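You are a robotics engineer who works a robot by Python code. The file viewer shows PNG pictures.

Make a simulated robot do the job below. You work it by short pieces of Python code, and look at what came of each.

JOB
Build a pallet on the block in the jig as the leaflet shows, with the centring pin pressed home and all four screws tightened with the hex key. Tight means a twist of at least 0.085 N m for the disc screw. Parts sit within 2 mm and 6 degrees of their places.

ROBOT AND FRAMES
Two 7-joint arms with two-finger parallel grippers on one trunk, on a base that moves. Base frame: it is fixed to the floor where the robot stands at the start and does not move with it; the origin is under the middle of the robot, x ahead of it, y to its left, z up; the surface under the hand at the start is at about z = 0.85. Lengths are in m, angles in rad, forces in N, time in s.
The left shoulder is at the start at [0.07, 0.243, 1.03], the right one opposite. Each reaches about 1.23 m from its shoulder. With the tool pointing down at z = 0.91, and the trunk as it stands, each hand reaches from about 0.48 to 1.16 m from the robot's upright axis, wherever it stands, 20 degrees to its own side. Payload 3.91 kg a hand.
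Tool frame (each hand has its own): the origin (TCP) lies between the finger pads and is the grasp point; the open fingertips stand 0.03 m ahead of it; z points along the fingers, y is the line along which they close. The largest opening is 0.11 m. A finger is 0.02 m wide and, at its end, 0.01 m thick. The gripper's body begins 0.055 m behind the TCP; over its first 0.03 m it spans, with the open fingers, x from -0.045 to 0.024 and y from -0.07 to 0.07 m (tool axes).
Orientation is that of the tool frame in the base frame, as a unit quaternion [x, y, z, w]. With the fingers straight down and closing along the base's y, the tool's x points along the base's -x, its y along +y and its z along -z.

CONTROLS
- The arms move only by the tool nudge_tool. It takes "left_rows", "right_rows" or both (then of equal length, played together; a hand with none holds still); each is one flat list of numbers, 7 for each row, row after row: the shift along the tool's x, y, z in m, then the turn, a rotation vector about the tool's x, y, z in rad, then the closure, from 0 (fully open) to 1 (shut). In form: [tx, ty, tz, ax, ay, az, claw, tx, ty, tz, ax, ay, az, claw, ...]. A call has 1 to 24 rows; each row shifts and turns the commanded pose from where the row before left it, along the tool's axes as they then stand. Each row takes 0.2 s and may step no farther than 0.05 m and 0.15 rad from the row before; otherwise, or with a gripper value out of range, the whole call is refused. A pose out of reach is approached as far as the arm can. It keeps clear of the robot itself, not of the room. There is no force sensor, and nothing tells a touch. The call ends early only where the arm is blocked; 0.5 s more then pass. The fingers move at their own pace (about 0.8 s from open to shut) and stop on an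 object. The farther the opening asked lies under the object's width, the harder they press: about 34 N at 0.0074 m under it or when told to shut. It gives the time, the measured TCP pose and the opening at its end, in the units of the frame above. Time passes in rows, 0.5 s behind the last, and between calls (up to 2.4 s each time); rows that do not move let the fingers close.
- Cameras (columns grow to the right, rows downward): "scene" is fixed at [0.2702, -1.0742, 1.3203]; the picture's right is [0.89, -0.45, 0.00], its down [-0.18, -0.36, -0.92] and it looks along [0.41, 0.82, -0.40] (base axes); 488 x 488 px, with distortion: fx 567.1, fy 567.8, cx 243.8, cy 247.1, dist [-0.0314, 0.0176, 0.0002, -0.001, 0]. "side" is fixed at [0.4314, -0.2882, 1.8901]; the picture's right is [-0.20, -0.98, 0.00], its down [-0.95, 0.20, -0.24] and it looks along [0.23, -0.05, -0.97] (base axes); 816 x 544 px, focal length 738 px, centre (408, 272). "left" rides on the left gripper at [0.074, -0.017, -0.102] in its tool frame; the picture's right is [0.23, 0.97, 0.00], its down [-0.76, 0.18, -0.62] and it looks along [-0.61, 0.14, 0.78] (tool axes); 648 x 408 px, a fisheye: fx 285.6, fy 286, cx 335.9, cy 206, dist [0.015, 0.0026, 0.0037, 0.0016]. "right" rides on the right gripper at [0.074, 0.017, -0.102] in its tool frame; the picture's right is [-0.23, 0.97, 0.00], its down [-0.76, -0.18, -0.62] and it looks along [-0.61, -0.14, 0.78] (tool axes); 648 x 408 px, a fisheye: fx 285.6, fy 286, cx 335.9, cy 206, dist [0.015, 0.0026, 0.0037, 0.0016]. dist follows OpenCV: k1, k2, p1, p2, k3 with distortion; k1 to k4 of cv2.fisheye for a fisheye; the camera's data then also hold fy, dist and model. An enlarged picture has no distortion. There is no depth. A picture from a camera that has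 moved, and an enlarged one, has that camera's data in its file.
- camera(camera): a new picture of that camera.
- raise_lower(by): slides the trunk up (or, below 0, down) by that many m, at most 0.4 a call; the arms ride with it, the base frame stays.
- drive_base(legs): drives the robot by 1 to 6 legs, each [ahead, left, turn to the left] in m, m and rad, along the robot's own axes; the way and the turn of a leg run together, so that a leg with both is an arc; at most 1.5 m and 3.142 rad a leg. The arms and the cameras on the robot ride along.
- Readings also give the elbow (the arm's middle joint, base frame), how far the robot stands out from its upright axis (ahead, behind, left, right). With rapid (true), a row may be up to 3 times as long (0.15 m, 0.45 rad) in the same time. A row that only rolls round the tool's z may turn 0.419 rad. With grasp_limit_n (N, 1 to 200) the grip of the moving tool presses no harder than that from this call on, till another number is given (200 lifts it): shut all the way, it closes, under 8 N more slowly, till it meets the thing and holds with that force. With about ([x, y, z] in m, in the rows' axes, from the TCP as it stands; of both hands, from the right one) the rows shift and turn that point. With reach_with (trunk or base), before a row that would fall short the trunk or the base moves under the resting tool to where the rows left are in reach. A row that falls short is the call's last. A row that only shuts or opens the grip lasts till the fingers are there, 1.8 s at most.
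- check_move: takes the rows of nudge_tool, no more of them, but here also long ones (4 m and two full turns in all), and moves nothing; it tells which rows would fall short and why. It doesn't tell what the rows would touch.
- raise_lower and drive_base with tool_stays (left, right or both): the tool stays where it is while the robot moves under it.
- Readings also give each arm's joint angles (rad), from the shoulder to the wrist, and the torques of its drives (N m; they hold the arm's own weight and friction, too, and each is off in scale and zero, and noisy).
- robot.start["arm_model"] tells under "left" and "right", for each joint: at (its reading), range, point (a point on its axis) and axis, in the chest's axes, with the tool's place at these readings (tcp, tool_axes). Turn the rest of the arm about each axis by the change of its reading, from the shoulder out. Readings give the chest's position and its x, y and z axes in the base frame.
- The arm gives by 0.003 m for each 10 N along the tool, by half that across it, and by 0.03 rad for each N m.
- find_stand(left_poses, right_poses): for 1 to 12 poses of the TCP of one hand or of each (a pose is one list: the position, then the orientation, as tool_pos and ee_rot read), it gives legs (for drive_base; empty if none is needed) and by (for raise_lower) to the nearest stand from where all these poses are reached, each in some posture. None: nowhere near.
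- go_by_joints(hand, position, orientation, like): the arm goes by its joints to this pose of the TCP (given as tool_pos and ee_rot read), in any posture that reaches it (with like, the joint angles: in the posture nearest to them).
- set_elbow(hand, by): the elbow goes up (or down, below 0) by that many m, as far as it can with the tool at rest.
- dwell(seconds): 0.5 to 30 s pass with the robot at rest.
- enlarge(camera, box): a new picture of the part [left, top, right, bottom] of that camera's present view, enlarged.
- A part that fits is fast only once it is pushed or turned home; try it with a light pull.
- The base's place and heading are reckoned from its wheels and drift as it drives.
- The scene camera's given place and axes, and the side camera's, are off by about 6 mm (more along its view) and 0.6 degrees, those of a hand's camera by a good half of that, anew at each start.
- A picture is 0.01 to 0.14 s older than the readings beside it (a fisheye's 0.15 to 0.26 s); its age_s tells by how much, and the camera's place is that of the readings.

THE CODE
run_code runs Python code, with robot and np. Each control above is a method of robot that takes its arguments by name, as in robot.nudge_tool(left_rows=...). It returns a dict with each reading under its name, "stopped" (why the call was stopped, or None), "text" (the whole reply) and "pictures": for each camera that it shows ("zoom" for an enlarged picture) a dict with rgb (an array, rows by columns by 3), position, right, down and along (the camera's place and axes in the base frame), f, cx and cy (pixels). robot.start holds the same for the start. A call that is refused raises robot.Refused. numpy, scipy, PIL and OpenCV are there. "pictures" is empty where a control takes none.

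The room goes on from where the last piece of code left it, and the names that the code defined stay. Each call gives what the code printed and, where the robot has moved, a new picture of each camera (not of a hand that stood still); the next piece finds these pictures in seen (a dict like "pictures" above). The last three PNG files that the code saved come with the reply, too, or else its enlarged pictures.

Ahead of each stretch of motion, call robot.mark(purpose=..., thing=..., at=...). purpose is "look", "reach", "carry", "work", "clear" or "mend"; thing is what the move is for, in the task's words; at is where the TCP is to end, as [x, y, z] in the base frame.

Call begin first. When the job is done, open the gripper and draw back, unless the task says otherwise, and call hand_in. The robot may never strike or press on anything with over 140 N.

Request:
begin()

```text
The code runs in /workdir/runs/start0.
t: 0.0
left_tool_pos: [0.9089, -0.0575, 1.164]
left_ee_rot: [0.0, 1.0, 0.0, 0.0]
left_width: 0.11
left_joint angles: [1.843, 0.168, -1.351, 1.038, -1.47, 1.925, -2.222]
left_joint torques: [56.02, 5.97, 18.51, -11.25, -0.11, -0.59, -0.83]
left_elbow: [0.5866, 0.2961, 1.1809]
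right_tool_pos: [0.4497, -0.6176, 1.2138]
right_ee_rot: [0.0, 1.0, -0.001, -0.001]
right_width: 0.1101
right_joint angles: [0.562, 1.847, 0.04, 1.953, -1.086, 2.019, -2.721]
right_joint torques: [14.34, 50.98, 19.9, -5.59, -0.05, 0.78, -0.57]
right_elbow: [0.0226, -0.7616, 1.1755]
trunk travel left (down, up): [-0.475, 0.465]
robot x, y, heading: [-0.0001, 0.0006, -0.0]
stands out: [0.974, 0.27, 0.385, 0.857]
chest position: [0.0085, -0.0048, 1.0298]
chest axes: [[1.0, 0.0, -0.0079], [0.0, 1.0, 0.0046], [0.0079, -0.0046, 1.0]]
at 0 s; pictures: scene, right, left, side
```

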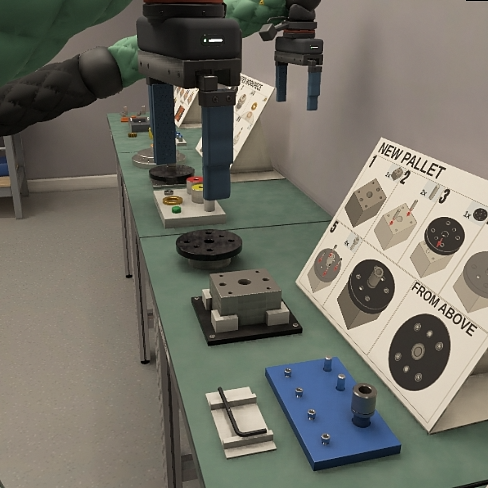

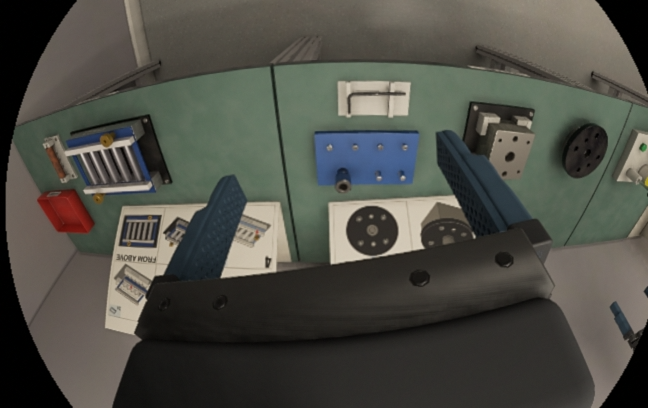

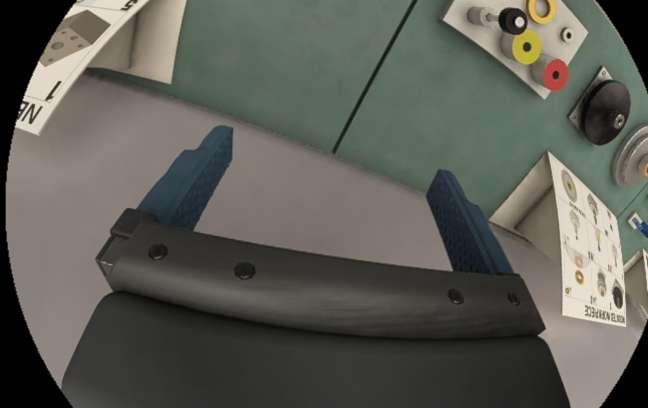

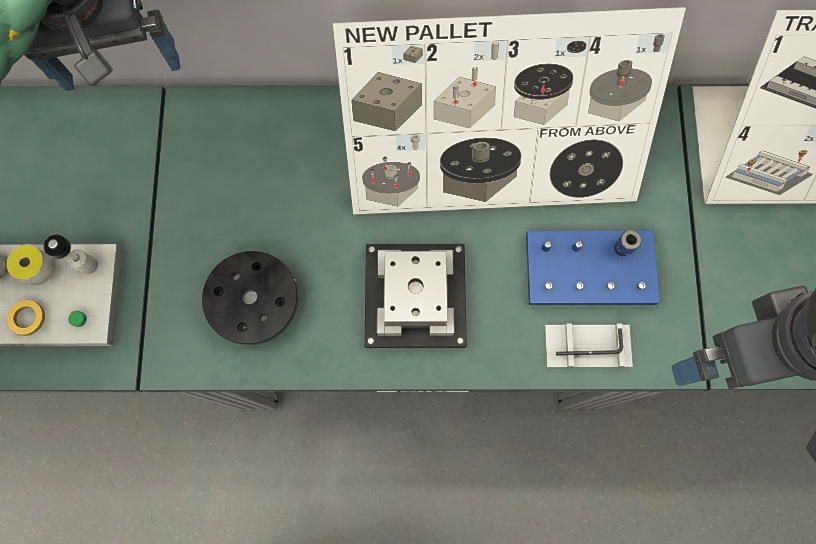

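```python
from PIL import Image
import json
print(robot.start.keys())
print(robot.start['text'] if 'text' in robot.start else '')
print(json.dumps(robot.start['arm_model'],default=lambda a:np.array(a).tolist()))
for k,v in robot.start['pictures'].items():
    print(k,{a:b for a,b in v.items() if a!='rgb'})
def save(p,name): Image.fromarray(np.asarray(p['rgb']).astype(np.uint8)).save(name)
r=robot.enlarge(camera='side',box=[330,5,690,225]); save(r['pictures']['zoom'],'a.png'); print(r['pictures']['zoom']['rgb'].shape,{a:b for a,b in r['pictures']['zoom'].items() if a!='rgb'})
r=robot.enlarge(camera='side',box=[340,40,520,130]); save(r['pictures']['zoom'],'b.png')
r=robot.enlarge(camera='side',box=[500,30,680,130]); save(r['pictures']['zoom'],'c.png')
```

```text
dict_keys(['stopped', 'text', 't', 'left_tool_pos', 'left_ee_rot', 'left_width', 'left_joint angles', 'left_joint torques', 'left_elbow', 'right_tool_pos', 'right_ee_rot', 'right_width', 'right_joint angles', 'right_joint torques', 'right_elbow', 'trunk travel left (down, up)', 'robot x, y, heading', 'stands out', 'chest position', 'chest axes', 'pictures', 'arm_model'])
t: 0.0
left_tool_pos: [0.9089, -0.0575, 1.164]
left_ee_rot: [0.0, 1.0, 0.0, 0.0]
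left_width: 0.11
left_joint angles: [1.843, 0.168, -1.351, 1.038, -1.47, 1.925, -2.222]
left_joint torques: [56.02, 5.97, 18.51, -11.25, -0.11, -0.59, -0.83]
left_elbow: [0.5866, 0.2961, 1.1809]
right_tool_pos: [0.4497, -0.6176, 1.2138]
right_ee_rot: [0.0, 1.0, -0.001, -0.001]
right_width: 0.1101
right_joint angles: [0.562, 1.847, 0.04, 1.953, -1.086, 2.019, -2.721]
right_joint torques: [14.34, 50.98, 19.9, -5.59, -0.05, 0.78, -0.57]
right_elbow: [0.0226, -0.7616, 1.1755]
trunk travel left (down, up): [-0.475, 0.465]
robot x, y, heading: [-0.0001, 0.0006, -0.0]
stands out: [0.974, 0.27, 0.385, 0.857]
chest position: [0.0085, -0.0048, 1.0298]
chest axes: [[1.0, 0.0, -0.0079], [0.0, 1.0, 0.0046], [0.0079, -0.0046, 1.0]]
{"left": {"at": [1.84254, 0.16703, -1.35054, 1.03847, -1.46869, 1.92492, -2.22215], "range": [[-1.15192, 2.96706], [-0.40143, 2.56563], [-2.56563, 2.56563], [0.03491, 2.51327], [-2.86234, 2.86234], [-2.00713, 2.00713], [-3.00197, 3.00197]], "point": [[0.0619, 0.1606, 0.0005], [0.0619, 0.2472, 0.0001], [0.2156, 0.2744, 0.0441], [0.578, 0.3021, 0.1565], [0.6965, 0.2069, 0.218], [0.8878, -0.0453, 0.3406], [0.8886, -0.0458, 0.2856]], "axis": [[0.0, -1.0, 0.0046], [-0.276, 0.0044, 0.9611], [-0.9478, -0.1675, -0.2714], [0.3043, -0.2197, -0.9269], [-0.5635, 0.743, -0.3611], [0.7951, 0.6065, 0.0073], [-0.0151, 0.0078, 0.9999]], "slides": [false, false, false, false, false, false, false], "tcp": [0.8906, -0.0468, 0.1506], "tool_axes": [[-0.9999, -0.0003, -0.0151], [-0.0002, 1.0, -0.0078], [0.0151, -0.0078, -0.9999]]}, "right": {"at": [0.56182, 1.84691, 0.03962, 1.95372, -1.08594, 2.01917, -2.72114], "range": [[-1.15192, 2.96706], [-0.40143, 2.56563], [-2.56563, 2.56563], [0.03491, 2.51327], [-2.86234, 2.86234], [-2.00713, 2.00713], [-3.00197, 3.00197]], "point": [[0.0619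, -0.1511, 0.0019], [0.0618, -0.2378, 0.0023], [0.038, -0.3937, 0.0403], [0.0128, -0.757, 0.1501], [0.1495, -0.7306, 0.2367], [0.4266, -0.6045, 0.3868], [0.4274, -0.605, 0.3318]], "axis": [[0.0, -1.0, 0.0046], [-0.8421, -0.0024, -0.5393], [-0.1471, -0.9611, 0.234], [-0.5519, 0.276, 0.7869], [0.8163, 0.3715, 0.4423], [-0.4078, 0.9129, -0.014], [0.0147, -0.0087, -0.9999]], "slides": [false, false, false, false, false, false, false], "tcp": [0.4294, -0.6062, 0.1968], "tool_axes": [[-0.9999, 0.0002, -0.0147], [0.0004, 1.0, -0.0087], [0.0147, -0.0087, -0.9999]]}}
scene {'position': array([ 0.2702, -1.0742,  1.3203]), 'right': array([ 0.8919, -0.4521,  0.    ]), 'down': array([-0.1824, -0.3598, -0.915 ]), 'along': array([ 0.4137,  0.8162, -0.4034]), 'f': 567.1, 'cx': 243.8, 'cy': 247.1, 'fy': 567.8, 'dist': array([-0.0314,  0.0176,  0.0002, -0.001 ,  0.    ]), 'model': 'radial', 'age_s': 0.111}
right {'position': array([ 0.3744, -0.6001,  1.314 ]), 'right': array([2.288e-01, 9.735e-01, 3.000e-04]), 'down': array([ 0.7624, -0.1794,  0.6219]), 'along': array([ 0.6054, -0.142 , -0.7831]), 'f': 285.6, 'cx': 335.9, 'cy': 206.0, 'fy': 286.0, 'dist': array([0.015 , 0.0026, 0.0037, 0.0016]), 'model': 'fisheye', 'age_s': 0.171}
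left {'position': array([ 0.8354, -0.0747,  1.2647]), 'right': array([-2.285e-01,  9.736e-01,  6.000e-04]), 'down': array([0.7614, 0.1783, 0.6233]), 'along': array([ 0.6068,  0.1429, -0.782 ]), 'f': 285.6, 'cx': 335.9, 'cy': 206.0, 'fy': 286.0, 'dist': array([0.015 , 0.0026, 0.0037, 0.0016]), 'model': 'fisheye', 'age_s': 0.19}
side {'position': array([ 0.4314, -0.2882,  1.8901]), 'right': array([-0.2041, -0.9789,  0.    ]), 'down': array([-0.9511,  0.1983, -0.2369]), 'along': array([ 0.2319, -0.0484, -0.9715]), 'f': 738.3, 'cx': 408.0, 'cy': 272.0, 'age_s': 0.112}
(544, 816, 3) {'position': array([ 0.4314, -0.2882,  1.8901]), 'right': array([-0.2041, -0.9789,  0.    ]), 'down': array([-0.9511,  0.1983, -0.2369]), 'along': array([ 0.2319, -0.0484, -0.9715]), 'f': 1673.6, 'cx': 176.8, 'cy': 616.5, 'age_s': 0.112}
at 0 s; pictures: a.png, b.png, c.png
```

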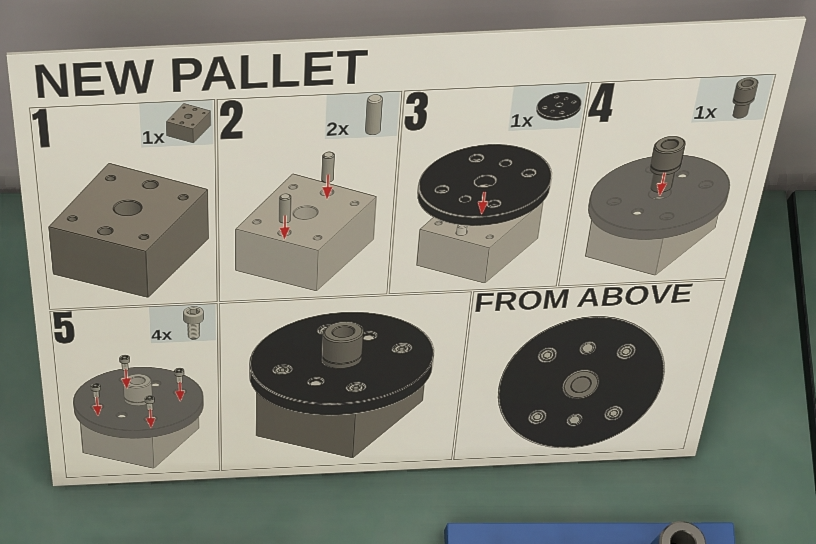

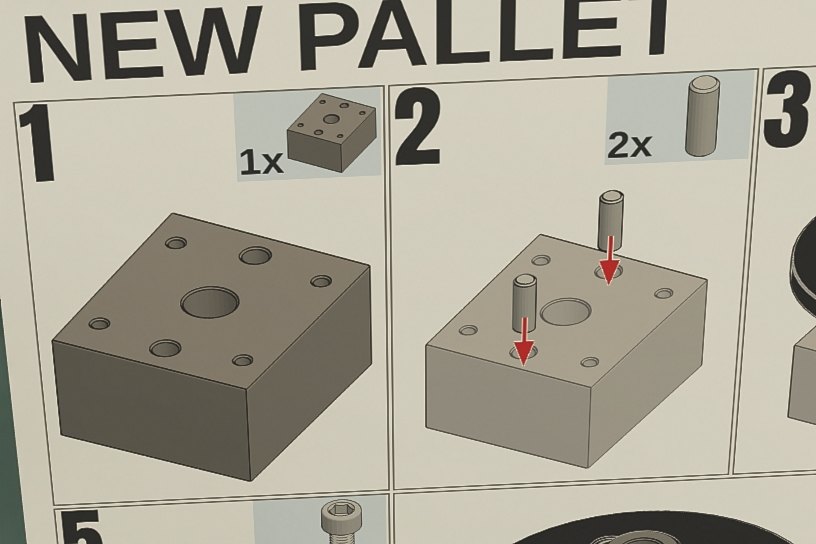

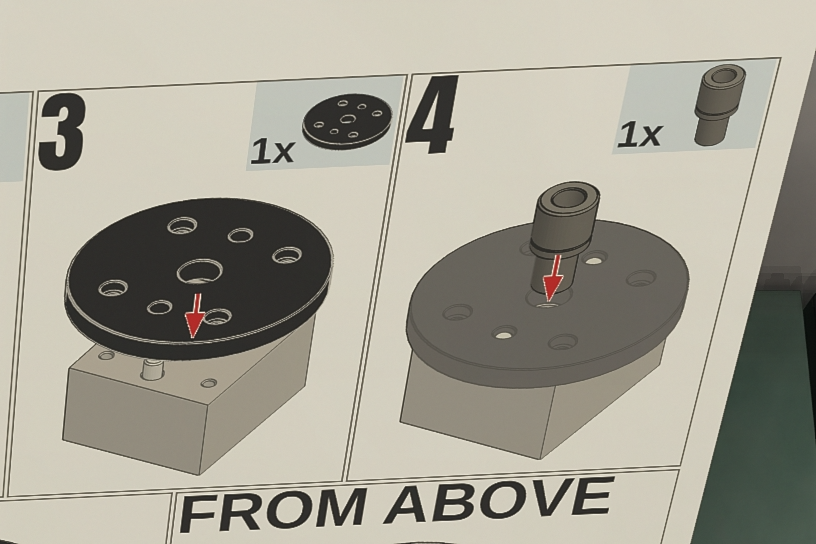

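```python
Z={}
def zoom(cam,box,name):
    r=robot.enlarge(camera=cam,box=box); p=r['pictures']['zoom']; save(p,name+'.png'); Z[name]=p; return p
zoom('side',[330,238,501,352],'s_block');zoom('side',[165,240,336,354],'s_disc');zoom('side',[490,222,715,372],'s_tray')
```

```text
at 0 s; pictures: s_block.png, s_disc.png, s_tray.png
```

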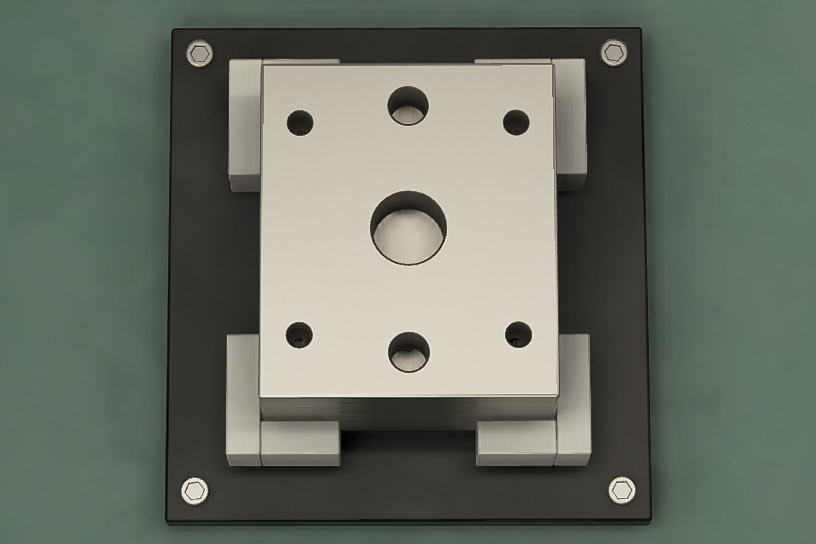

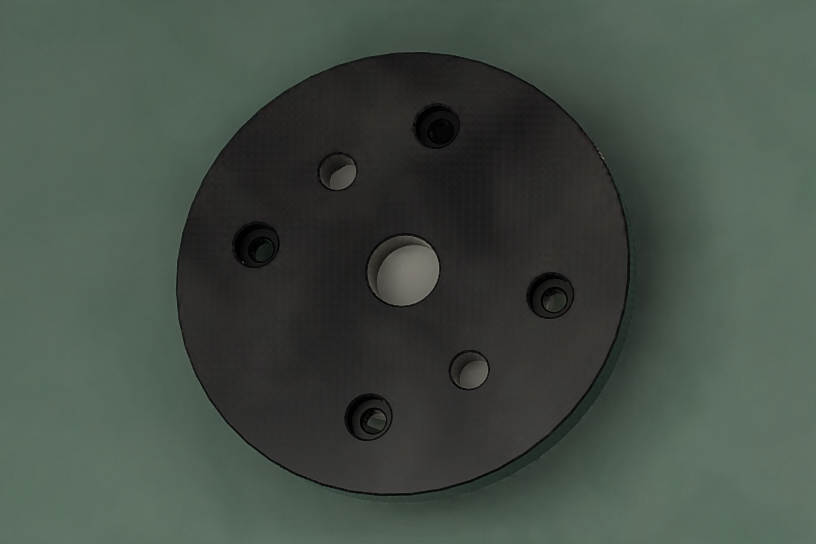

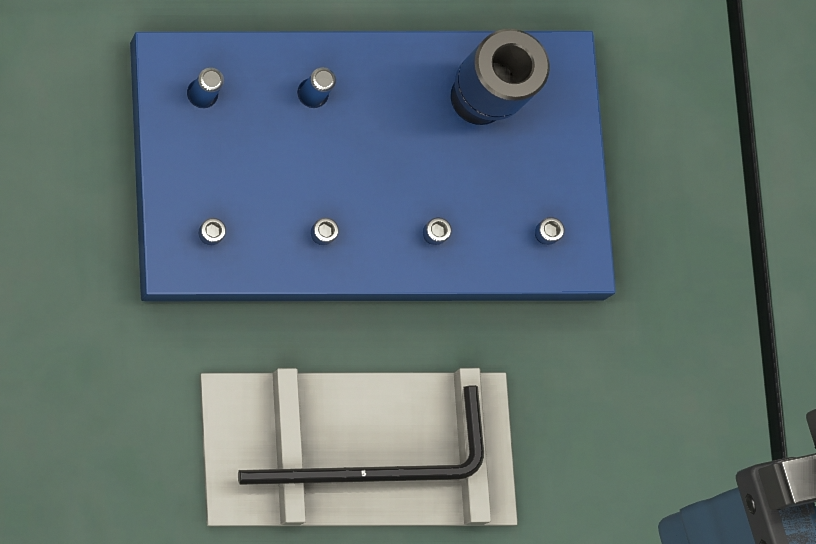

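```python
zoom('scene',[180,235,310,365],'c_block');zoom('scene',[260,335,410,485],'c_tray');zoom('scene',[165,200,255,290],'c_disc')
```

```text
at 0 s; pictures: c_block.png, c_tray.png, c_disc.png
```

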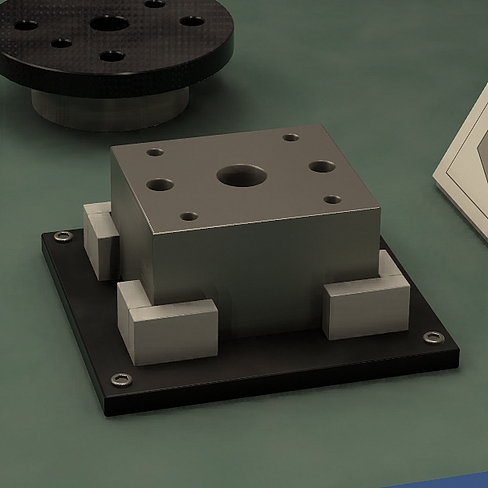

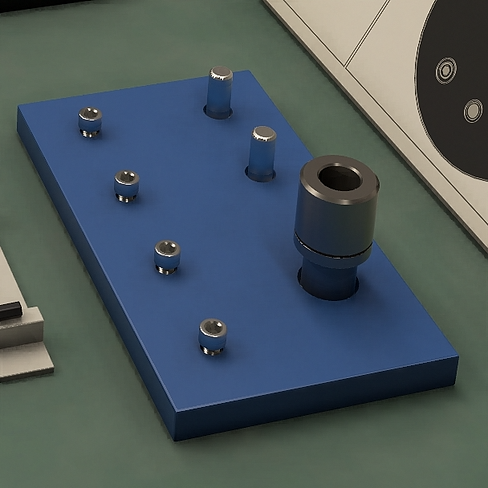

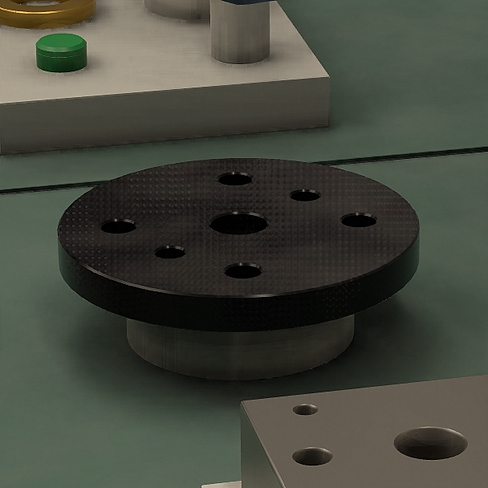

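```python
zoom('scene',[195,375,285,465],'c_key');zoom('side',[522,302,657,392],'s_key');zoom('side',[345,120,495,220],'s_l5')
```

```text
at 0 s; pictures: c_key.png, s_key.png, s_l5.png
```

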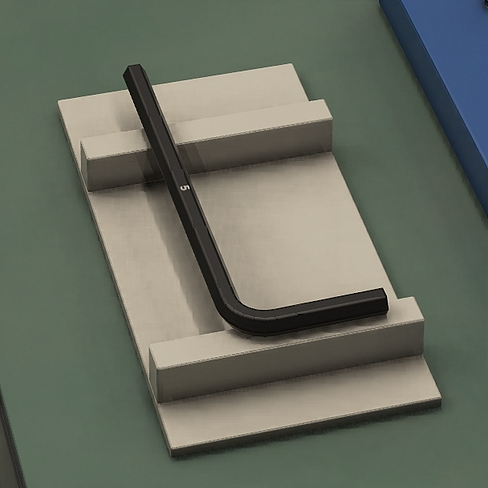

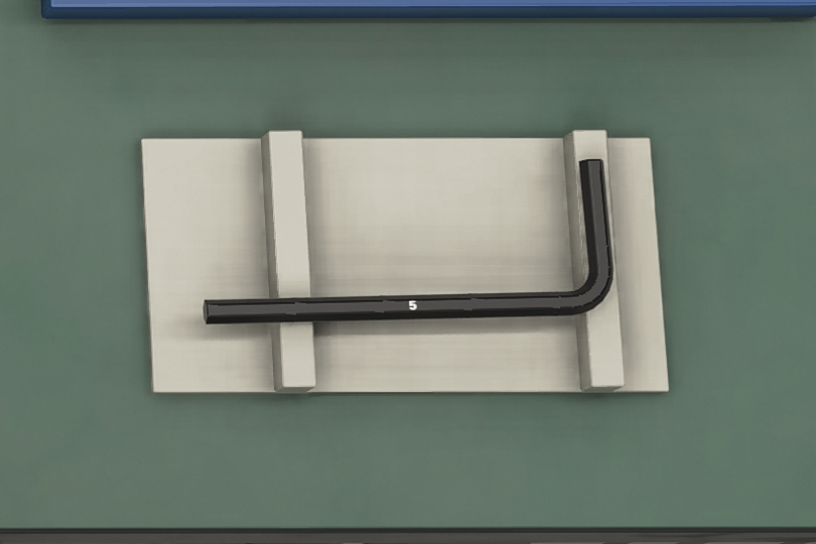

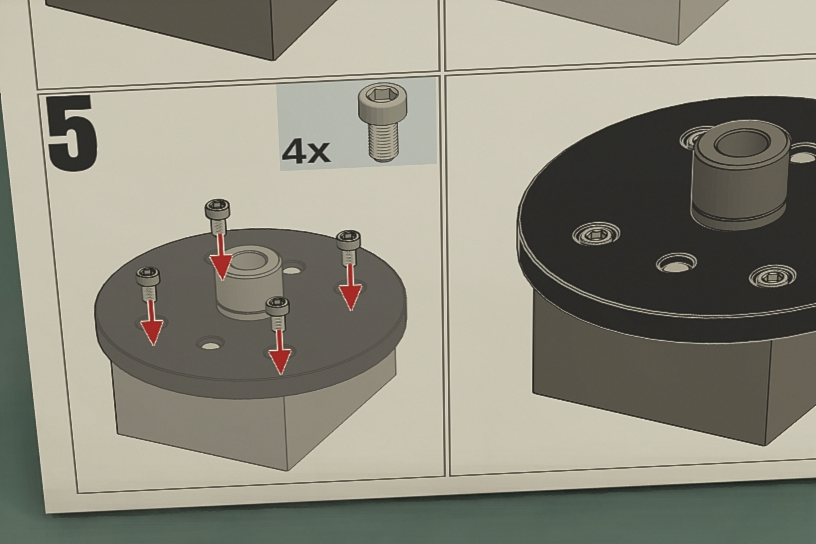

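```python
import cv2
from scipy.spatial.transform import Rotation as Rot
from scipy.optimize import least_squares
np.set_printoptions(precision=4,suppress=True,linewidth=160)
def camR(p): return np.array([p['right'],p['down'],p['along']],float)
def ray(p,u,v):
    f=p['f']; fy=p.get('fy',f)
    K=np.array([[f,0,p['cx']],[0,fy,p['cy']],[0,0,1.]])
    m=p.get('model')
    if m=='fisheye':
        x,y=cv2.fisheye.undistortPoints(np.array([[[u,v]]],float),K,np.array(p['dist'],float))[0,0]
    elif m=='radial':
        x,y=cv2.undistortPoints(np.array([[[u,v]]],float),K,np.array(p['dist'],float))[0,0]
    else: x,y=(u-p['cx'])/f,(v-p['cy'])/fy
    d=camR(p).T@np.array([x,y,1.]); return np.array(p['position'],float),d/np.linalg.norm(d)
def proj(p,X):
    X=np.atleast_2d(X); c=(X-np.array(p['position']))@camR(p).T
    f=p['f']; fy=p.get('fy',f); m=p.get('model')
    K=np.array([[f,0,p['cx']],[0,fy,p['cy']],[0,0,1.]])
    if m=='fisheye':
        r=np.hypot(c[:,0],c[:,1]); th=np.arctan2(r,c[:,2]); k=p['dist']
        td=th*(1+k[0]*th**2+k[1]*th**4+k[2]*th**6+k[3]*th**8)
        return np.c_[p['cx']+f*td*c[:,0]/r,p['cy']+fy*td*c[:,1]/r]
    if m=='radial':
        return cv2.projectPoints(c,np.zeros(3),np.zeros(3),K,np.array(p['dist'],float))[0][:,0]
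    return np.c_[p['cx']+f*c[:,0]/c[:,2],p['cy']+fy*c[:,1]/c[:,2]]
def onz(p,u,v,z):
    o,d=ray(p,u,v); return o+d*(z-o[2])/d[2]
def tri(*obs):
    A=np.zeros((3,3));b=np.zeros(3);rs=[]
    for p,u,v in obs:
        o,d=ray(p,u,v); M=np.eye(3)-np.outer(d,d); A+=M;b+=M@o;rs.append((o,M))
    X=np.linalg.solve(A,b); return X,np.array([np.linalg.norm(M@(X-o)) for o,M in rs])
pairs={
'blk_c':('s_block',408.5,228,'c_block',241,175),
'blk_dfar':('s_block',408,106,'c_block',322,166),
'blk_dnear':('s_block',409,352,'c_block',160,185),
'blk_sFL':('s_block',300,123,'c_block',291,137),
'blk_sFR':('s_block',516,122,'c_block',333,199),
'blk_sNL':('s_block',299,335,'c_block',155,152),
'blk_sNR':('s_block',518,334,'c_block',189,216),
'jigNRtop':('s_block',651,519,'c_block',105,396),
'jigNRbot':('s_block',651,524,'c_block',107,417),
'disc_c':('s_disc',403,270,'c_disc',238,222),
'disc_d1':('s_disc',337.5,171.5,'c_disc',305,195),
'disc_d2':('s_disc',469,370,'c_disc',170,252),
'disc_s1':('s_disc',437,126,'c_disc',358,219),
'disc_s2':('s_disc',256,245,'c_disc',235,178),
'disc_s3':('s_disc',368.5,417,'c_disc',118,226),
'disc_s4':('s_disc',550.5,295.5,'c_disc',243,270),
'dow1':('s_tray',210.5,79,'c_tray',221,73),
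'dow2':('s_tray',322.5,79,'c_tray',264,133),
'pin':('s_tray',513,64,'c_tray',340,177),
'sc1':('s_tray',213,230,'c_tray',90,113),
'sc2':('s_tray',326,230,'c_tray',126,177),
'sc3':('s_tray',439,229.5,'c_tray',167,247),
'sc4':('s_tray',551.5,229.5,'c_tray',213,326),
'trayNR':('s_tray',614,292,'c_tray',177,411),
'trayNL':('s_tray',147,293,'c_tray',18,105),
'trayFR':('s_tray',593,31,'c_tray',458,356),
'keyL':('s_key',206,311,'c_key',132,68),
'keyS':('s_key',591,160,'c_key',386,297),
}
P={}
for k,(a,u,v,b,u2,v2) in pairs.items():
    X,e=tri((Z[a],u,v),(Z[b],u2,v2)); P[k]=X; print(k,X,e)
zd=P['disc_c'][2]
print(np.linalg.norm(onz(Z['s_disc'],177,280,zd)-onz(Z['s_disc'],629,265,zd)))
zoom('right',[305,70,435,200],'r_tray');zoom('right',[455,90,615,200],'r_block')
```

```text
blk_c [ 0.6445 -0.343   0.8975] [0.0026 0.0026]
blk_dfar [ 0.6804 -0.3504  0.897 ] [0.0025 0.0025]
blk_dnear [ 0.609  -0.3357  0.8975] [0.0025 0.0025]
blk_sFL [ 0.6819 -0.3186  0.8968] [0.0024 0.0024]
blk_sFR [ 0.6693 -0.3801  0.8974] [0.0025 0.0025]
blk_sNL [ 0.6204 -0.3059  0.8974] [0.0024 0.0024]
blk_sNR [ 0.6077 -0.3673  0.898 ] [0.0025 0.0025]
jigNRtop [ 0.5545 -0.3986  0.8434] [0.0026 0.0026]
jigNRbot [ 0.5544 -0.3994  0.8337] [0.0023 0.0023]
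disc_c [ 0.6821 -0.1128  0.8742] [0.0026 0.0026]
disc_d1 [ 0.7159 -0.0982  0.8732] [0.0025 0.0025]
disc_d2 [ 0.6488 -0.1272  0.8742] [0.0023 0.0023]
disc_s1 [ 0.7233 -0.1293  0.8738] [0.0026 0.0026]
disc_s2 [ 0.6987 -0.0714  0.8734] [0.0024 0.0024]
disc_s3 [ 0.641  -0.0963  0.8741] [0.0024 0.0024]
disc_s4 [ 0.6657 -0.1541  0.8745] [0.0024 0.0024]
dow1 [ 0.6731 -0.5441  0.8657] [0.0028 0.0028]
dow2 [ 0.664  -0.5875  0.8663] [0.0027 0.0027]
pin [ 0.6483 -0.6527  0.895 ] [0.0025 0.0025]
sc1 [ 0.6151 -0.5323  0.8563] [0.0026 0.0026]
sc2 [ 0.6058 -0.5758  0.8566] [0.0027 0.0027]
sc3 [ 0.5968 -0.6194  0.8573] [0.0027 0.0027]
sc4 [ 0.5878 -0.6628  0.8577] [0.0025 0.0025]
trayNR [ 0.5596 -0.6834  0.8485] [0.0026 0.0026]
trayNL [ 0.5971 -0.5025  0.8471] [0.0028 0.0028]
trayFR [ 0.6654 -0.7057  0.847 ] [0.003 0.003]
keyL [ 0.5183 -0.5193  0.8516] [0.0027 0.0027]
keyS [ 0.5347 -0.6169  0.8513] [0.0024 0.0024]
0.13289300226161446
at 0 s; pictures: r_tray.png, r_block.png
```

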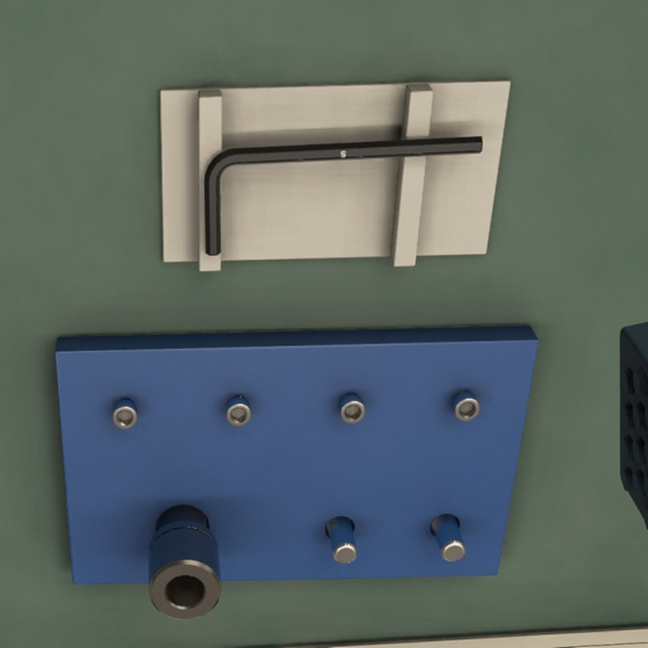

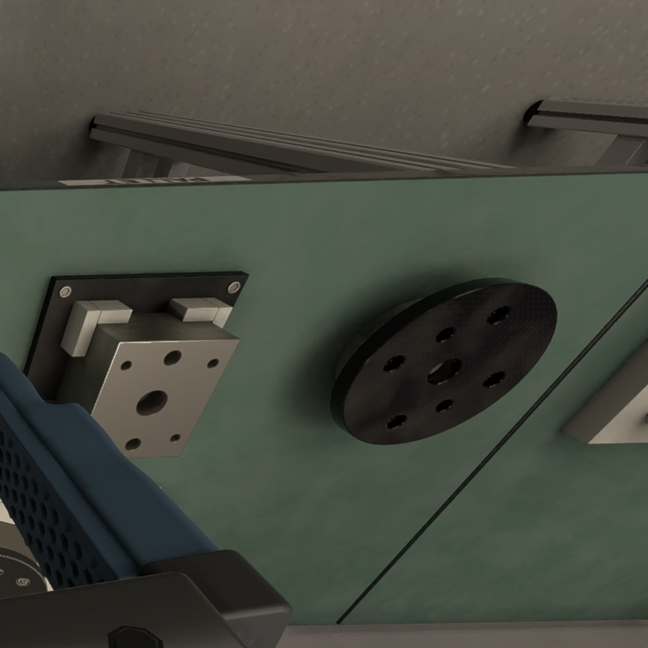

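```python
zoom('scene',[110,30,300,220],'c_rf');zoom('scene',[245,10,355,120],'c_lf');zoom('side',[655,280,816,400],'s_rf')
```

```text
at 0 s; pictures: c_rf.png, c_lf.png, s_rf.png
```

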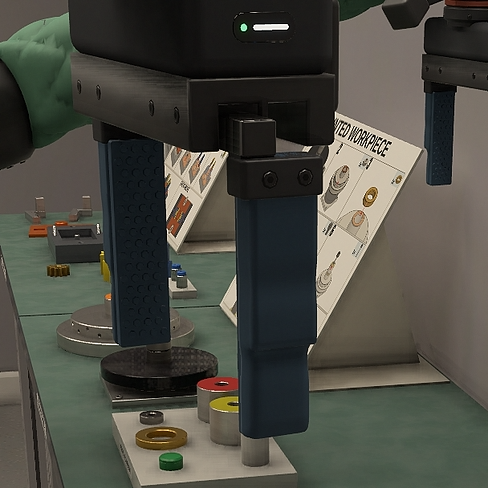

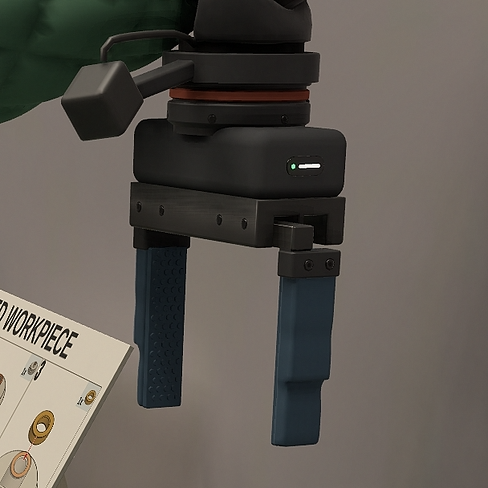

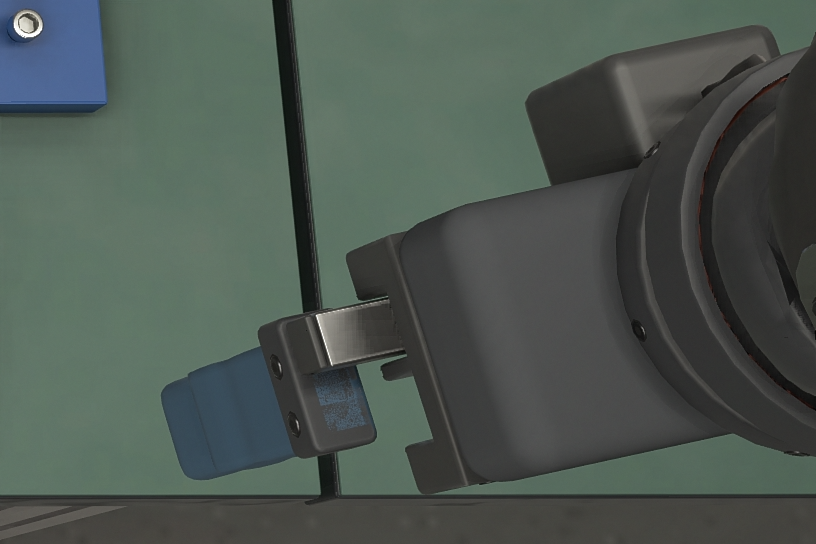

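```python
zoom('right',[415,115,515,215],'r_f1');zoom('right',[170,165,270,265],'r_f2');zoom('side',[0,0,195,130],'s_lf')
```

```text
at 0 s; pictures: r_f1.png, r_f2.png, s_lf.png
```

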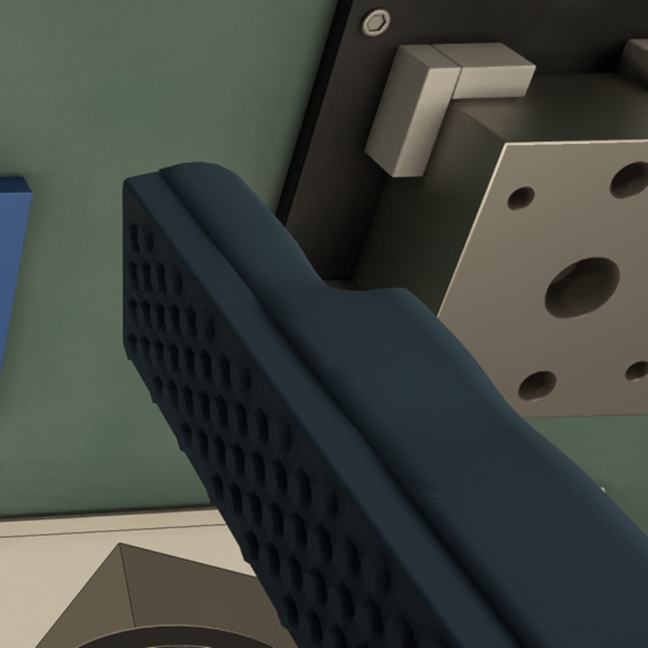

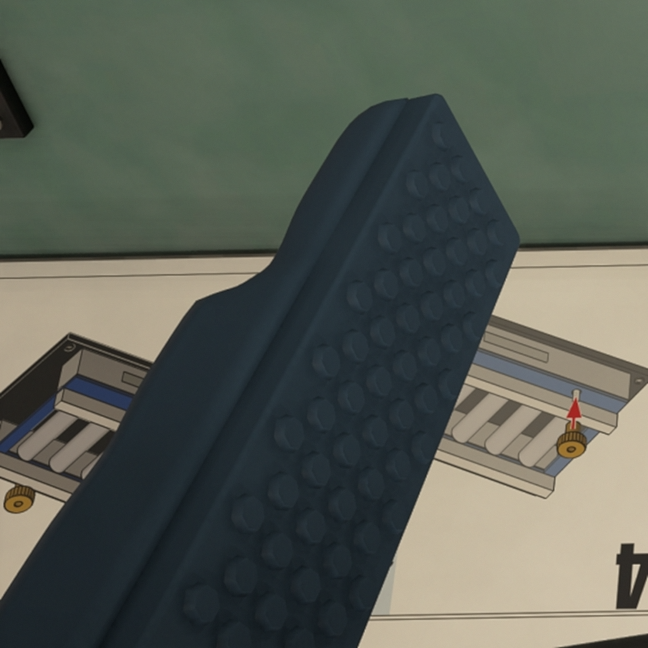

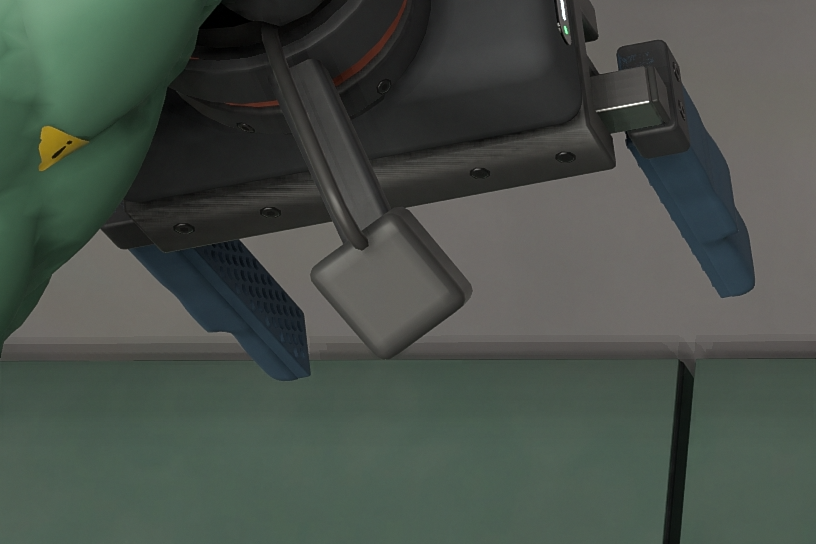

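```python
S0=robot.start
def TR(r,h): return np.array(r[h+'_tool_pos'],float),Rot.from_quat(r[h+'_ee_rot']).as_matrix()
for h in('left','right'):
    t,R=TR(S0,h); p=S0['pictures'][h]; print(h,S0[h+'_tool_pos'],S0[h+'_ee_rot'],R.T@(p['position']-t)); print(camR(p)@R)
from PIL import ImageDraw
def overlay(p,pts,name,lines=(),scale=1):
    im=Image.fromarray(np.asarray(p['rgb']).astype(np.uint8))
    if scale!=1: im=im.resize((im.width*scale,im.height*scale),Image.BICUBIC)
    d=ImageDraw.Draw(im)
    if len(pts):
        for u,v in (proj(p,np.array(pts))+0.0)*scale: d.line([u-5,v,u+5,v],fill='red'); d.line([u,v-5,u,v+5],fill='red')
    for L in lines:
        q=proj(p,np.array(L))*scale; d.line([tuple(a) for a in q],fill='yellow')
    im.save(name); return im
def tips(r,h,w=0.11):
    t,R=TR(r,h); return [t+R@np.array([x,y*w/2,0.03]) for y in(1,-1) for x in(.01,-.01)]
for n,h in[('r_f1','right'),('r_f2','right'),('c_rf','right'),('c_lf','left'),('s_lf','left'),('s_rf','right')]:
    print(n,proj(Z[n],tips(S0,h)).round(1).tolist())
zoom('scene',[140,130,240,230],'c_rf2');zoom('scene',[260,55,340,135],'c_lf2')
zoom('left',[190,110,260,180],'l_f1');zoom('left',[405,150,475,220],'l_f2')
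im=Image.new('RGB',(1296,648)); im.paste(Image.open('l_f1.png'),(0,0)); im.paste(Image.open('l_f2.png'),(648,0)); im.save('lf.png')
save(Z['c_rf2'],'c_rf2.png');save(Z['c_lf2'],'c_lf2.png');im.save('lf.png')
for n,h in[('l_f1','left'),('l_f2','left'),('c_rf2','right'),('c_lf2','left')]:
    print(n,Z[n]['rgb'].shape,proj(Z[n],tips(S0,h)).round(1).tolist())
```

```text
left [0.9089, -0.0575, 1.164] [0.0, 1.0, 0.0, 0.0] [ 0.0735 -0.0172 -0.1007]
[[ 0.2285  0.9736 -0.0006]
 [-0.7614  0.1783 -0.6233]
 [-0.6068  0.1429  0.782 ]]
right [0.4497, -0.6176, 1.2138] [0.0, 1.0, -0.001, -0.001] [ 0.0755  0.0173 -0.1001]
[[-0.2288  0.9735 -0.0027]
 [-0.7612 -0.1806 -0.6231]
 [-0.607  -0.1404  0.7822]]
r_f1 [[129.7, 173.1], [129.7, 348.7], [-912.5, 396.3], [-835.3, 538.8]]
r_f2 [[1574.5, -154.3], [1574.5, 35.8], [446.2, 87.4], [529.8, 241.7]]
c_rf [[129.3, 316.8], [179.4, 310.9], [246.0, 395.1], [303.8, 386.6]]
c_lf [[152.0, 367.7], [187.4, 364.8], [275.1, 401.2], [312.3, 397.9]]
s_lf [[309.6, 359.9], [302.3, 293.8], [717.2, 284.1], [707.7, 218.8]]
s_rf [[240.4, 465.1], [212.6, 371.7], [741.3, 357.9], [710.4, 265.8]]
l_f1 (648, 648, 3) [[1995.9, 541.3], [1879.4, 758.4], [422.5, 204.0], [423.1, 472.0]]
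l_f2 (648, 648, 3) [[275.0, 204.2], [150.1, 436.8], [-1410.8, -157.3], [-1410.2, 129.9]]
c_rf2 (488, 488, 3) [[98.5, 112.8], [194.0, 101.6], [320.8, 262.1], [431.0, 246.0]]
c_lf2 (488, 488, 3) [[118.3, 231.0], [167.0, 227.1], [287.8, 277.3], [339.2, 272.7]]
at 0 s; pictures: c_rf2.png, c_lf2.png, lf.png
```

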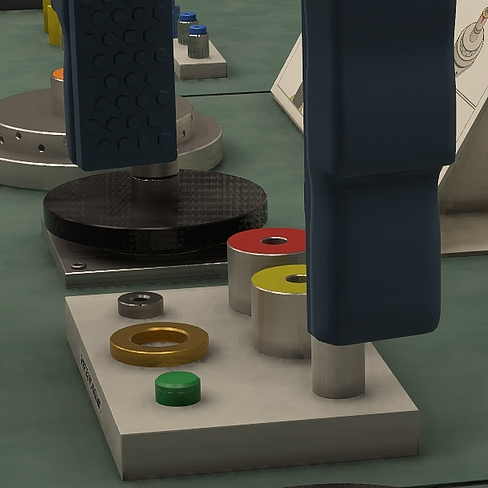

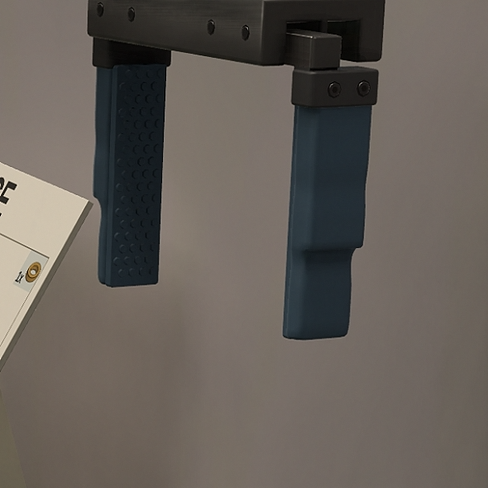

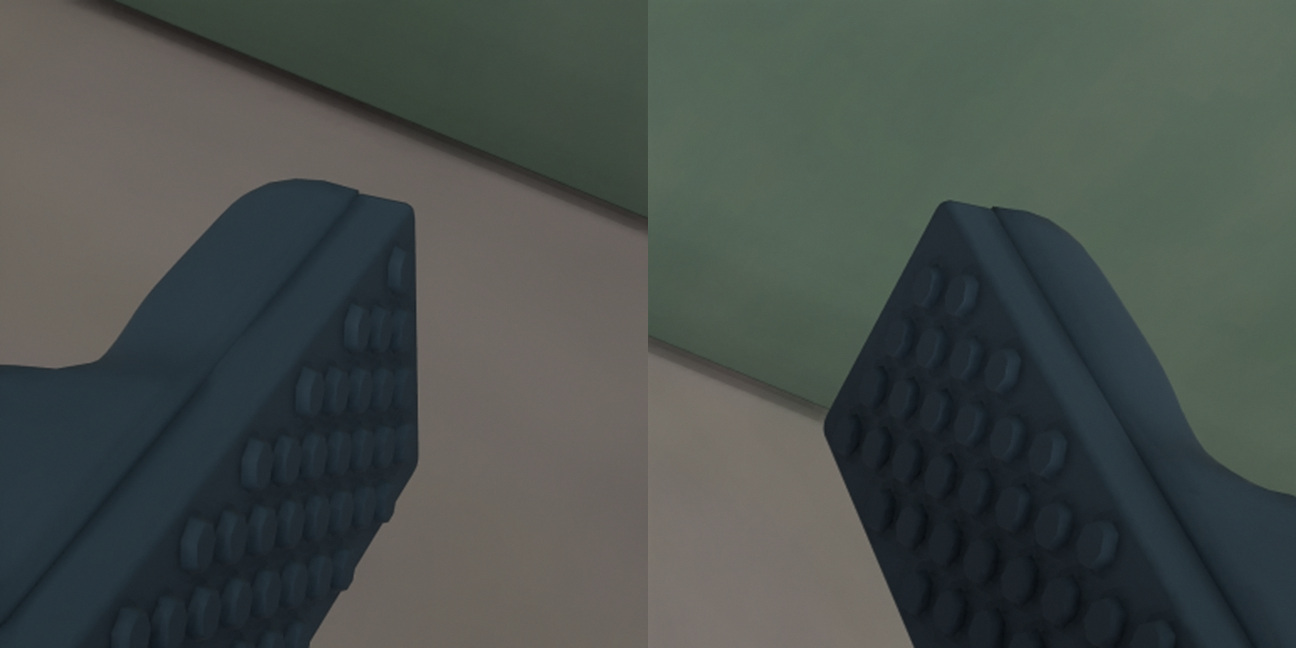

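```python
from scipy.sparse import lil_matrix
EP={0:{h:dict(t=TR(S0,h)[0],R=TR(S0,h)[1],w=S0[h+'_width']) for h in('left','right')}}
G={c:(np.array(S0['pictures'][c]['position']),camR(S0['pictures'][c])) for c in('side','scene')}
MNT={}
for h in('left','right'):
    t,R=TR(S0,h); p=S0['pictures'][h]; MNT[h]=(R.T@(p['position']-t),camR(p)@R)
def orth(M):
    U,_,V=np.linalg.svd(M); return U@V
G={c:(a,orth(b)) for c,(a,b) in G.items()}; MNT={c:(a,orth(b)) for c,(a,b) in MNT.items()}
OBS=[]  # (cam, epoch, pic, u, v, name, sigma_px)
def ob(cam,ep,pic,u,v,name,s=1.0): OBS.append((cam,ep,{k:pic[k] for k in pic if k!='rgb'},float(u),float(v),name,s))
for k,(a,u,v,b,u2,v2) in pairs.items():
    if k in('jigNRbot',): continue
    s=3 if k.startswith('key') else 1.2
    ob('side',0,Z[a],u,v,k,s); ob('scene',0,Z[b],u2,v2,k,s)
for k,u,v in [('sc1',466.5,408.5),('sc2',352.5,411),('sc3',238.5,413),('sc4',124.5,415.5),('dow1',453,550),('dow2',344,553),('pin',185.5,590),('trayNR',56,351),('trayNL',537.5,340),('trayFR',73,583),('keyL',482,144.5),('keyS',213,254)]:
    ob('right',0,Z['r_tray'],u,v,k,3 if k.startswith('key') else 1.2)
for k,u,v in [('blk_c',152,402.5),('blk_dnear',173,358),('blk_dfar',134,444),('blk_sNR',127,365),('blk_sNL',213,363),('blk_sFL',175.5,437.5),('disc_c',444.5,371),('disc_d2',445,334),('disc_d1',444.5,406),('disc_s3',498,316),('disc_s2',494,379),('disc_s1',397,421),('disc_s4',394.5,363.5)]:
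    ob('right',0,Z['r_block'],u,v,k,1.2)
for k,u,v in [('blk_c',582,288),('blk_sNR',520.5,198),('blk_dnear',631,179),('blk_sFR',537,385.5)]: ob('right',0,Z['r_f1'],u,v,k,1.5)
# fingertip corners: name = T:hand:sy:sx
ob('right',0,Z['r_f1'],124,178,'T:right:1:1',2.5);ob('right',0,Z['r_f1'],124,346,'T:right:1:-1',2.5)
ob('right',0,Z['r_f2'],441,92,'T:right:-1:1',2.5);ob('right',0,Z['r_f2'],520,241,'T:right:-1:-1',2.5)
ob('left',0,Z['l_f1'],414,204,'T:left:-1:1',3);ob('left',0,Z['l_f1'],419,465,'T:left:-1:-1',3)
ob('left',0,Z['l_f2'],944-648,198,'T:left:1:1',3);ob('left',0,Z['l_f2'],823-648,428,'T:left:1:-1',3)
ob('scene',0,Z['c_rf2'],83,171,'T:right:1:1',2.5);ob('scene',0,Z['c_rf2'],176,161,'T:right:1:-1',2.5);ob('scene',0,Z['c_rf2'],307,331,'T:right:-1:1',3)
ob('scene',0,Z['c_lf2'],111,287,'T:left:1:1',2);ob('scene',0,Z['c_lf2'],158,283,'T:left:1:-1',2);ob('scene',0,Z['c_lf2'],283,335,'T:left:-1:1',2)
ob('side',0,Z['s_lf'],311,376,'T:left:1:1',2);ob('side',0,Z['s_lf'],304,311,'T:left:1:-1',2);ob('side',0,Z['s_lf'],722,297,'T:left:-1:1',3)
LEVEL=[['blk_c','blk_dfar','blk_dnear','blk_sFL','blk_sFR','blk_sNL','blk_sNR'],['sc1','sc2','sc3','sc4'],['dow1','dow2'],['trayNR','trayNL','trayFR'],['disc_c','disc_d1','disc_d2','disc_s1','disc_s2','disc_s3','disc_s4']]
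CAL={c:np.zeros(6) for c in('side','scene','left','right')}; HN={}; TIP=np.array([0.0097,0.0003,0.0298])
def handpose(ep,h,HN_=None):
    e=EP[ep][h]; d=(HN if HN_ is None else HN_).get((ep,h),np.zeros(6))
    return e['t']+d[:3],Rot.from_rotvec(d[3:]).as_matrix()@e['R']
def campose(cam,ep,CAL_=None,HN_=None):
    c=(CAL if CAL_ is None else CAL_)[cam]
    if cam in G: t,R=G[cam]; return t+c[:3],R@Rot.from_rotvec(c[3:]).as_matrix()
    ht,hR=handpose(ep,cam,HN_); t,R=MNT[cam]
    return ht+hR@(t+c[:3]),R@Rot.from_rotvec(c[3:]).as_matrix()@hR.T
def fix(pic,cam,ep,CAL_=None,HN_=None):
    t,R=campose(cam,ep,CAL_,HN_); q=dict(pic)
    g0=camR(pic)
    if '_rel' in pic: R=pic['_rel']@R
    q.update(position=t,right=R[0],down=R[1],along=R[2]); return q
for n in ('s_block','c_block','r_tray','r_block','l_f1'): print(n,{k:v for k,v in Z[n].items() if k!='rgb'})
```

```text
s_block {'position': array([ 0.4314, -0.2882,  1.8901]), 'right': array([-0.2041, -0.9789,  0.    ]), 'down': array([-0.9511,  0.1983, -0.2369]), 'along': array([ 0.2319, -0.0484, -0.9715]), 'f': 3523.3, 'cx': 372.2, 'cy': 162.2, 'age_s': 0.112}
c_block {'position': array([ 0.2702, -1.0742,  1.3203]), 'right': array([ 0.8919, -0.4521,  0.    ]), 'down': array([-0.1824, -0.3598, -0.915 ]), 'along': array([ 0.4137,  0.8162, -0.4034]), 'f': 2125.2, 'cx': 239.3, 'cy': 45.6, 'age_s': 0.111}
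r_tray {'position': array([ 0.3744, -0.6001,  1.314 ]), 'right': array([0.2288, 0.9735, 0.0003]), 'down': array([ 0.7624, -0.1794,  0.6219]), 'along': array([ 0.6054, -0.142 , -0.7831]), 'f': 1260.2, 'cx': 151.6, 'cy': 674.3, 'age_s': 0.171}
r_block {'position': array([ 0.3744, -0.6001,  1.314 ]), 'right': array([0.2288, 0.9735, 0.0003]), 'down': array([ 0.7624, -0.1794,  0.6219]), 'along': array([ 0.6054, -0.142 , -0.7831]), 'f': 587.9, 'cx': -260.0, 'cy': 518.8, 'age_s': 0.171}
l_f1 {'position': array([ 0.8354, -0.0747,  1.2647]), 'right': array([-0.2285,  0.9736,  0.0006]), 'down': array([0.7614, 0.1783, 0.6233]), 'along': array([ 0.6068,  0.1429, -0.782 ]), 'f': 2102.0, 'cx': 1220.7, 'cy': 823.0, 'age_s': 0.19}
at 0 s; pictures: none, as the robot has not moved
```

```python
LM={k:v.copy() for k,v in P.items()}
HSIG=[0.0007,0.002]
EXTRA=[]
def BA(verbose=True):
    global TIP
    names=sorted({o[5] for o in OBS if not o[5].startswith('T:')})
    hk=sorted({(o[1],o[0]) for o in OBS if o[0] in MNT}|{(o[1],o[5].split(':')[1]) for o in OBS if o[5].startswith('T:')})
    cams=list(CAL)
    x0=np.concatenate([CAL[c] for c in cams]+[HN.get(k,np.zeros(6)) for k in hk]+[LM[n] for n in names]+[TIP])
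    def unpack(x):
        C={c:x[6*i:6*i+6] for i,c in enumerate(cams)}; o=24
        H={k:x[o+6*i:o+6*i+6] for i,k in enumerate(hk)}; o+=6*len(hk)
        L={n:x[o+3*i:o+3*i+3] for i,n in enumerate(names)}
        return C,H,L,x[-3:]
    def res(x):
        C,H,L,T=unpack(x); r=[]; cache={}; hc={}
        for cam,ep,pic,u,v,n,s in OBS:
            key=(cam,ep if cam in MNT else 0)
            if key not in cache: cache[key]=campose(cam,ep,C,H)
            t,R=cache[key]
            if n.startswith('T:'):
                _,h,sy,sx=n.split(':')
                if (ep,h) not in hc: hc[(ep,h)]=handpose(ep,h,H)
                ht,hR=hc[(ep,h)]
                X=ht+hR@np.array([float(sx)*T[0],float(sy)*(EP[ep][h]['w']/2+T[1]),T[2]])
            else: X=L[n]
            c=R@(X-t); r+= [(pic['cx']+pic['f']*c[0]/c[2]-u)/s,(pic['cy']+pic['f']*c[1]/c[2]-v)/s]
        for c in cams:
            k=1 if c in G else 0.55
            r+=list(C[c][:3]/(0.005*k))+list(C[c][3:]/(0.008*k))
        for k in hk: r+=list(H[k][:3]/HSIG[0])+list(H[k][3:]/HSIG[1])
        r+=list((T-np.array([0.0098,0.0003,0.030]))/np.array([0.0005,0.0005,0.0003]))
        for g in LEVEL:
            z=np.array([L[n][2] for n in g if n in L]); r+=list((z-z.mean())/0.0001)
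        for fn in EXTRA: r+=list(fn(L))
        return np.array(r)
    s=least_squares(res,x0,x_scale=0.001,loss='soft_l1',f_scale=2.0,max_nfev=30)
    C,H,L,TIP=unpack(s.x); CAL.update(C);HN.update(H);LM.update(L)
    r=res(s.x)[:2*len(OBS)].reshape(-1,2)
    if verbose:
        print('rms',np.sqrt((r**2).mean()),'tip',TIP)
        for c in cams: print(c,CAL[c])
        for k in hk: print(k,HN[k])
        for o,e in zip(OBS,r):
            if np.abs(e).max()>2.2: print('  out',o[0],o[1],o[5],(e*o[6]).round(1))
    return s
s=BA()
for k in pairs: print(k,LM[k])
```

```text
rms 4.104597069530353 tip [0.0097 0.0007 0.03  ]
side [ 0.0016 -0.0017  0.0033 -0.0019  0.0004  0.0017]
scene [ 0.004   0.0038  0.005  -0.0073  0.0086 -0.0001]
left [-0.0007 -0.0002  0.0005  0.0015  0.     -0.0054]
right [ 0.0009  0.0005 -0.0014  0.0021  0.0006  0.0012]
(0, 'left') [ 0.0001 -0.0001 -0.0001 -0.0002 -0.      0.0003]
(0, 'right') [-0.0002  0.0001 -0.0001  0.0003 -0.0001  0.0006]
  out right 0 blk_sFR [-86.3  -9.6]
blk_c [ 0.6458 -0.3433  0.9149]
blk_dfar [ 0.681  -0.3506  0.9149]
blk_dnear [ 0.6107 -0.336   0.9149]
blk_sFL [ 0.6825 -0.3193  0.9149]
blk_sFR [ 0.6704 -0.3796  0.9149]
blk_sNL [ 0.6219 -0.3066  0.9149]
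blk_sNR [ 0.6094 -0.3673  0.9149]
jigNRtop [ 0.5571 -0.3979  0.8603]
jigNRbot [ 0.5544 -0.3994  0.8337]
disc_c [ 0.6827 -0.1165  0.8941]
disc_d1 [ 0.7158 -0.1024  0.8941]
disc_d2 [ 0.6498 -0.1306  0.8941]
disc_s1 [ 0.7232 -0.1329  0.8941]
disc_s2 [ 0.6989 -0.0759  0.8941]
disc_s3 [ 0.6423 -0.1002  0.8941]
disc_s4 [ 0.6666 -0.1571  0.8941]
dow1 [ 0.6738 -0.5422  0.8824]
dow2 [ 0.6649 -0.5853  0.8824]
pin [ 0.6494 -0.6495  0.9101]
sc1 [ 0.6167 -0.5305  0.8727]
sc2 [ 0.6076 -0.5735  0.8727]
sc3 [ 0.5986 -0.6165  0.8727]
sc4 [ 0.5897 -0.6595  0.8727]
trayNR [ 0.5619 -0.6797  0.8633]
trayNL [ 0.5992 -0.5008  0.8633]
trayFR [ 0.6661 -0.7019  0.8632]
keyL [ 0.5214 -0.5172  0.8672]
keyS [ 0.5375 -0.6139  0.8664]
at 0 s; pictures: none, as the robot has not moved
```

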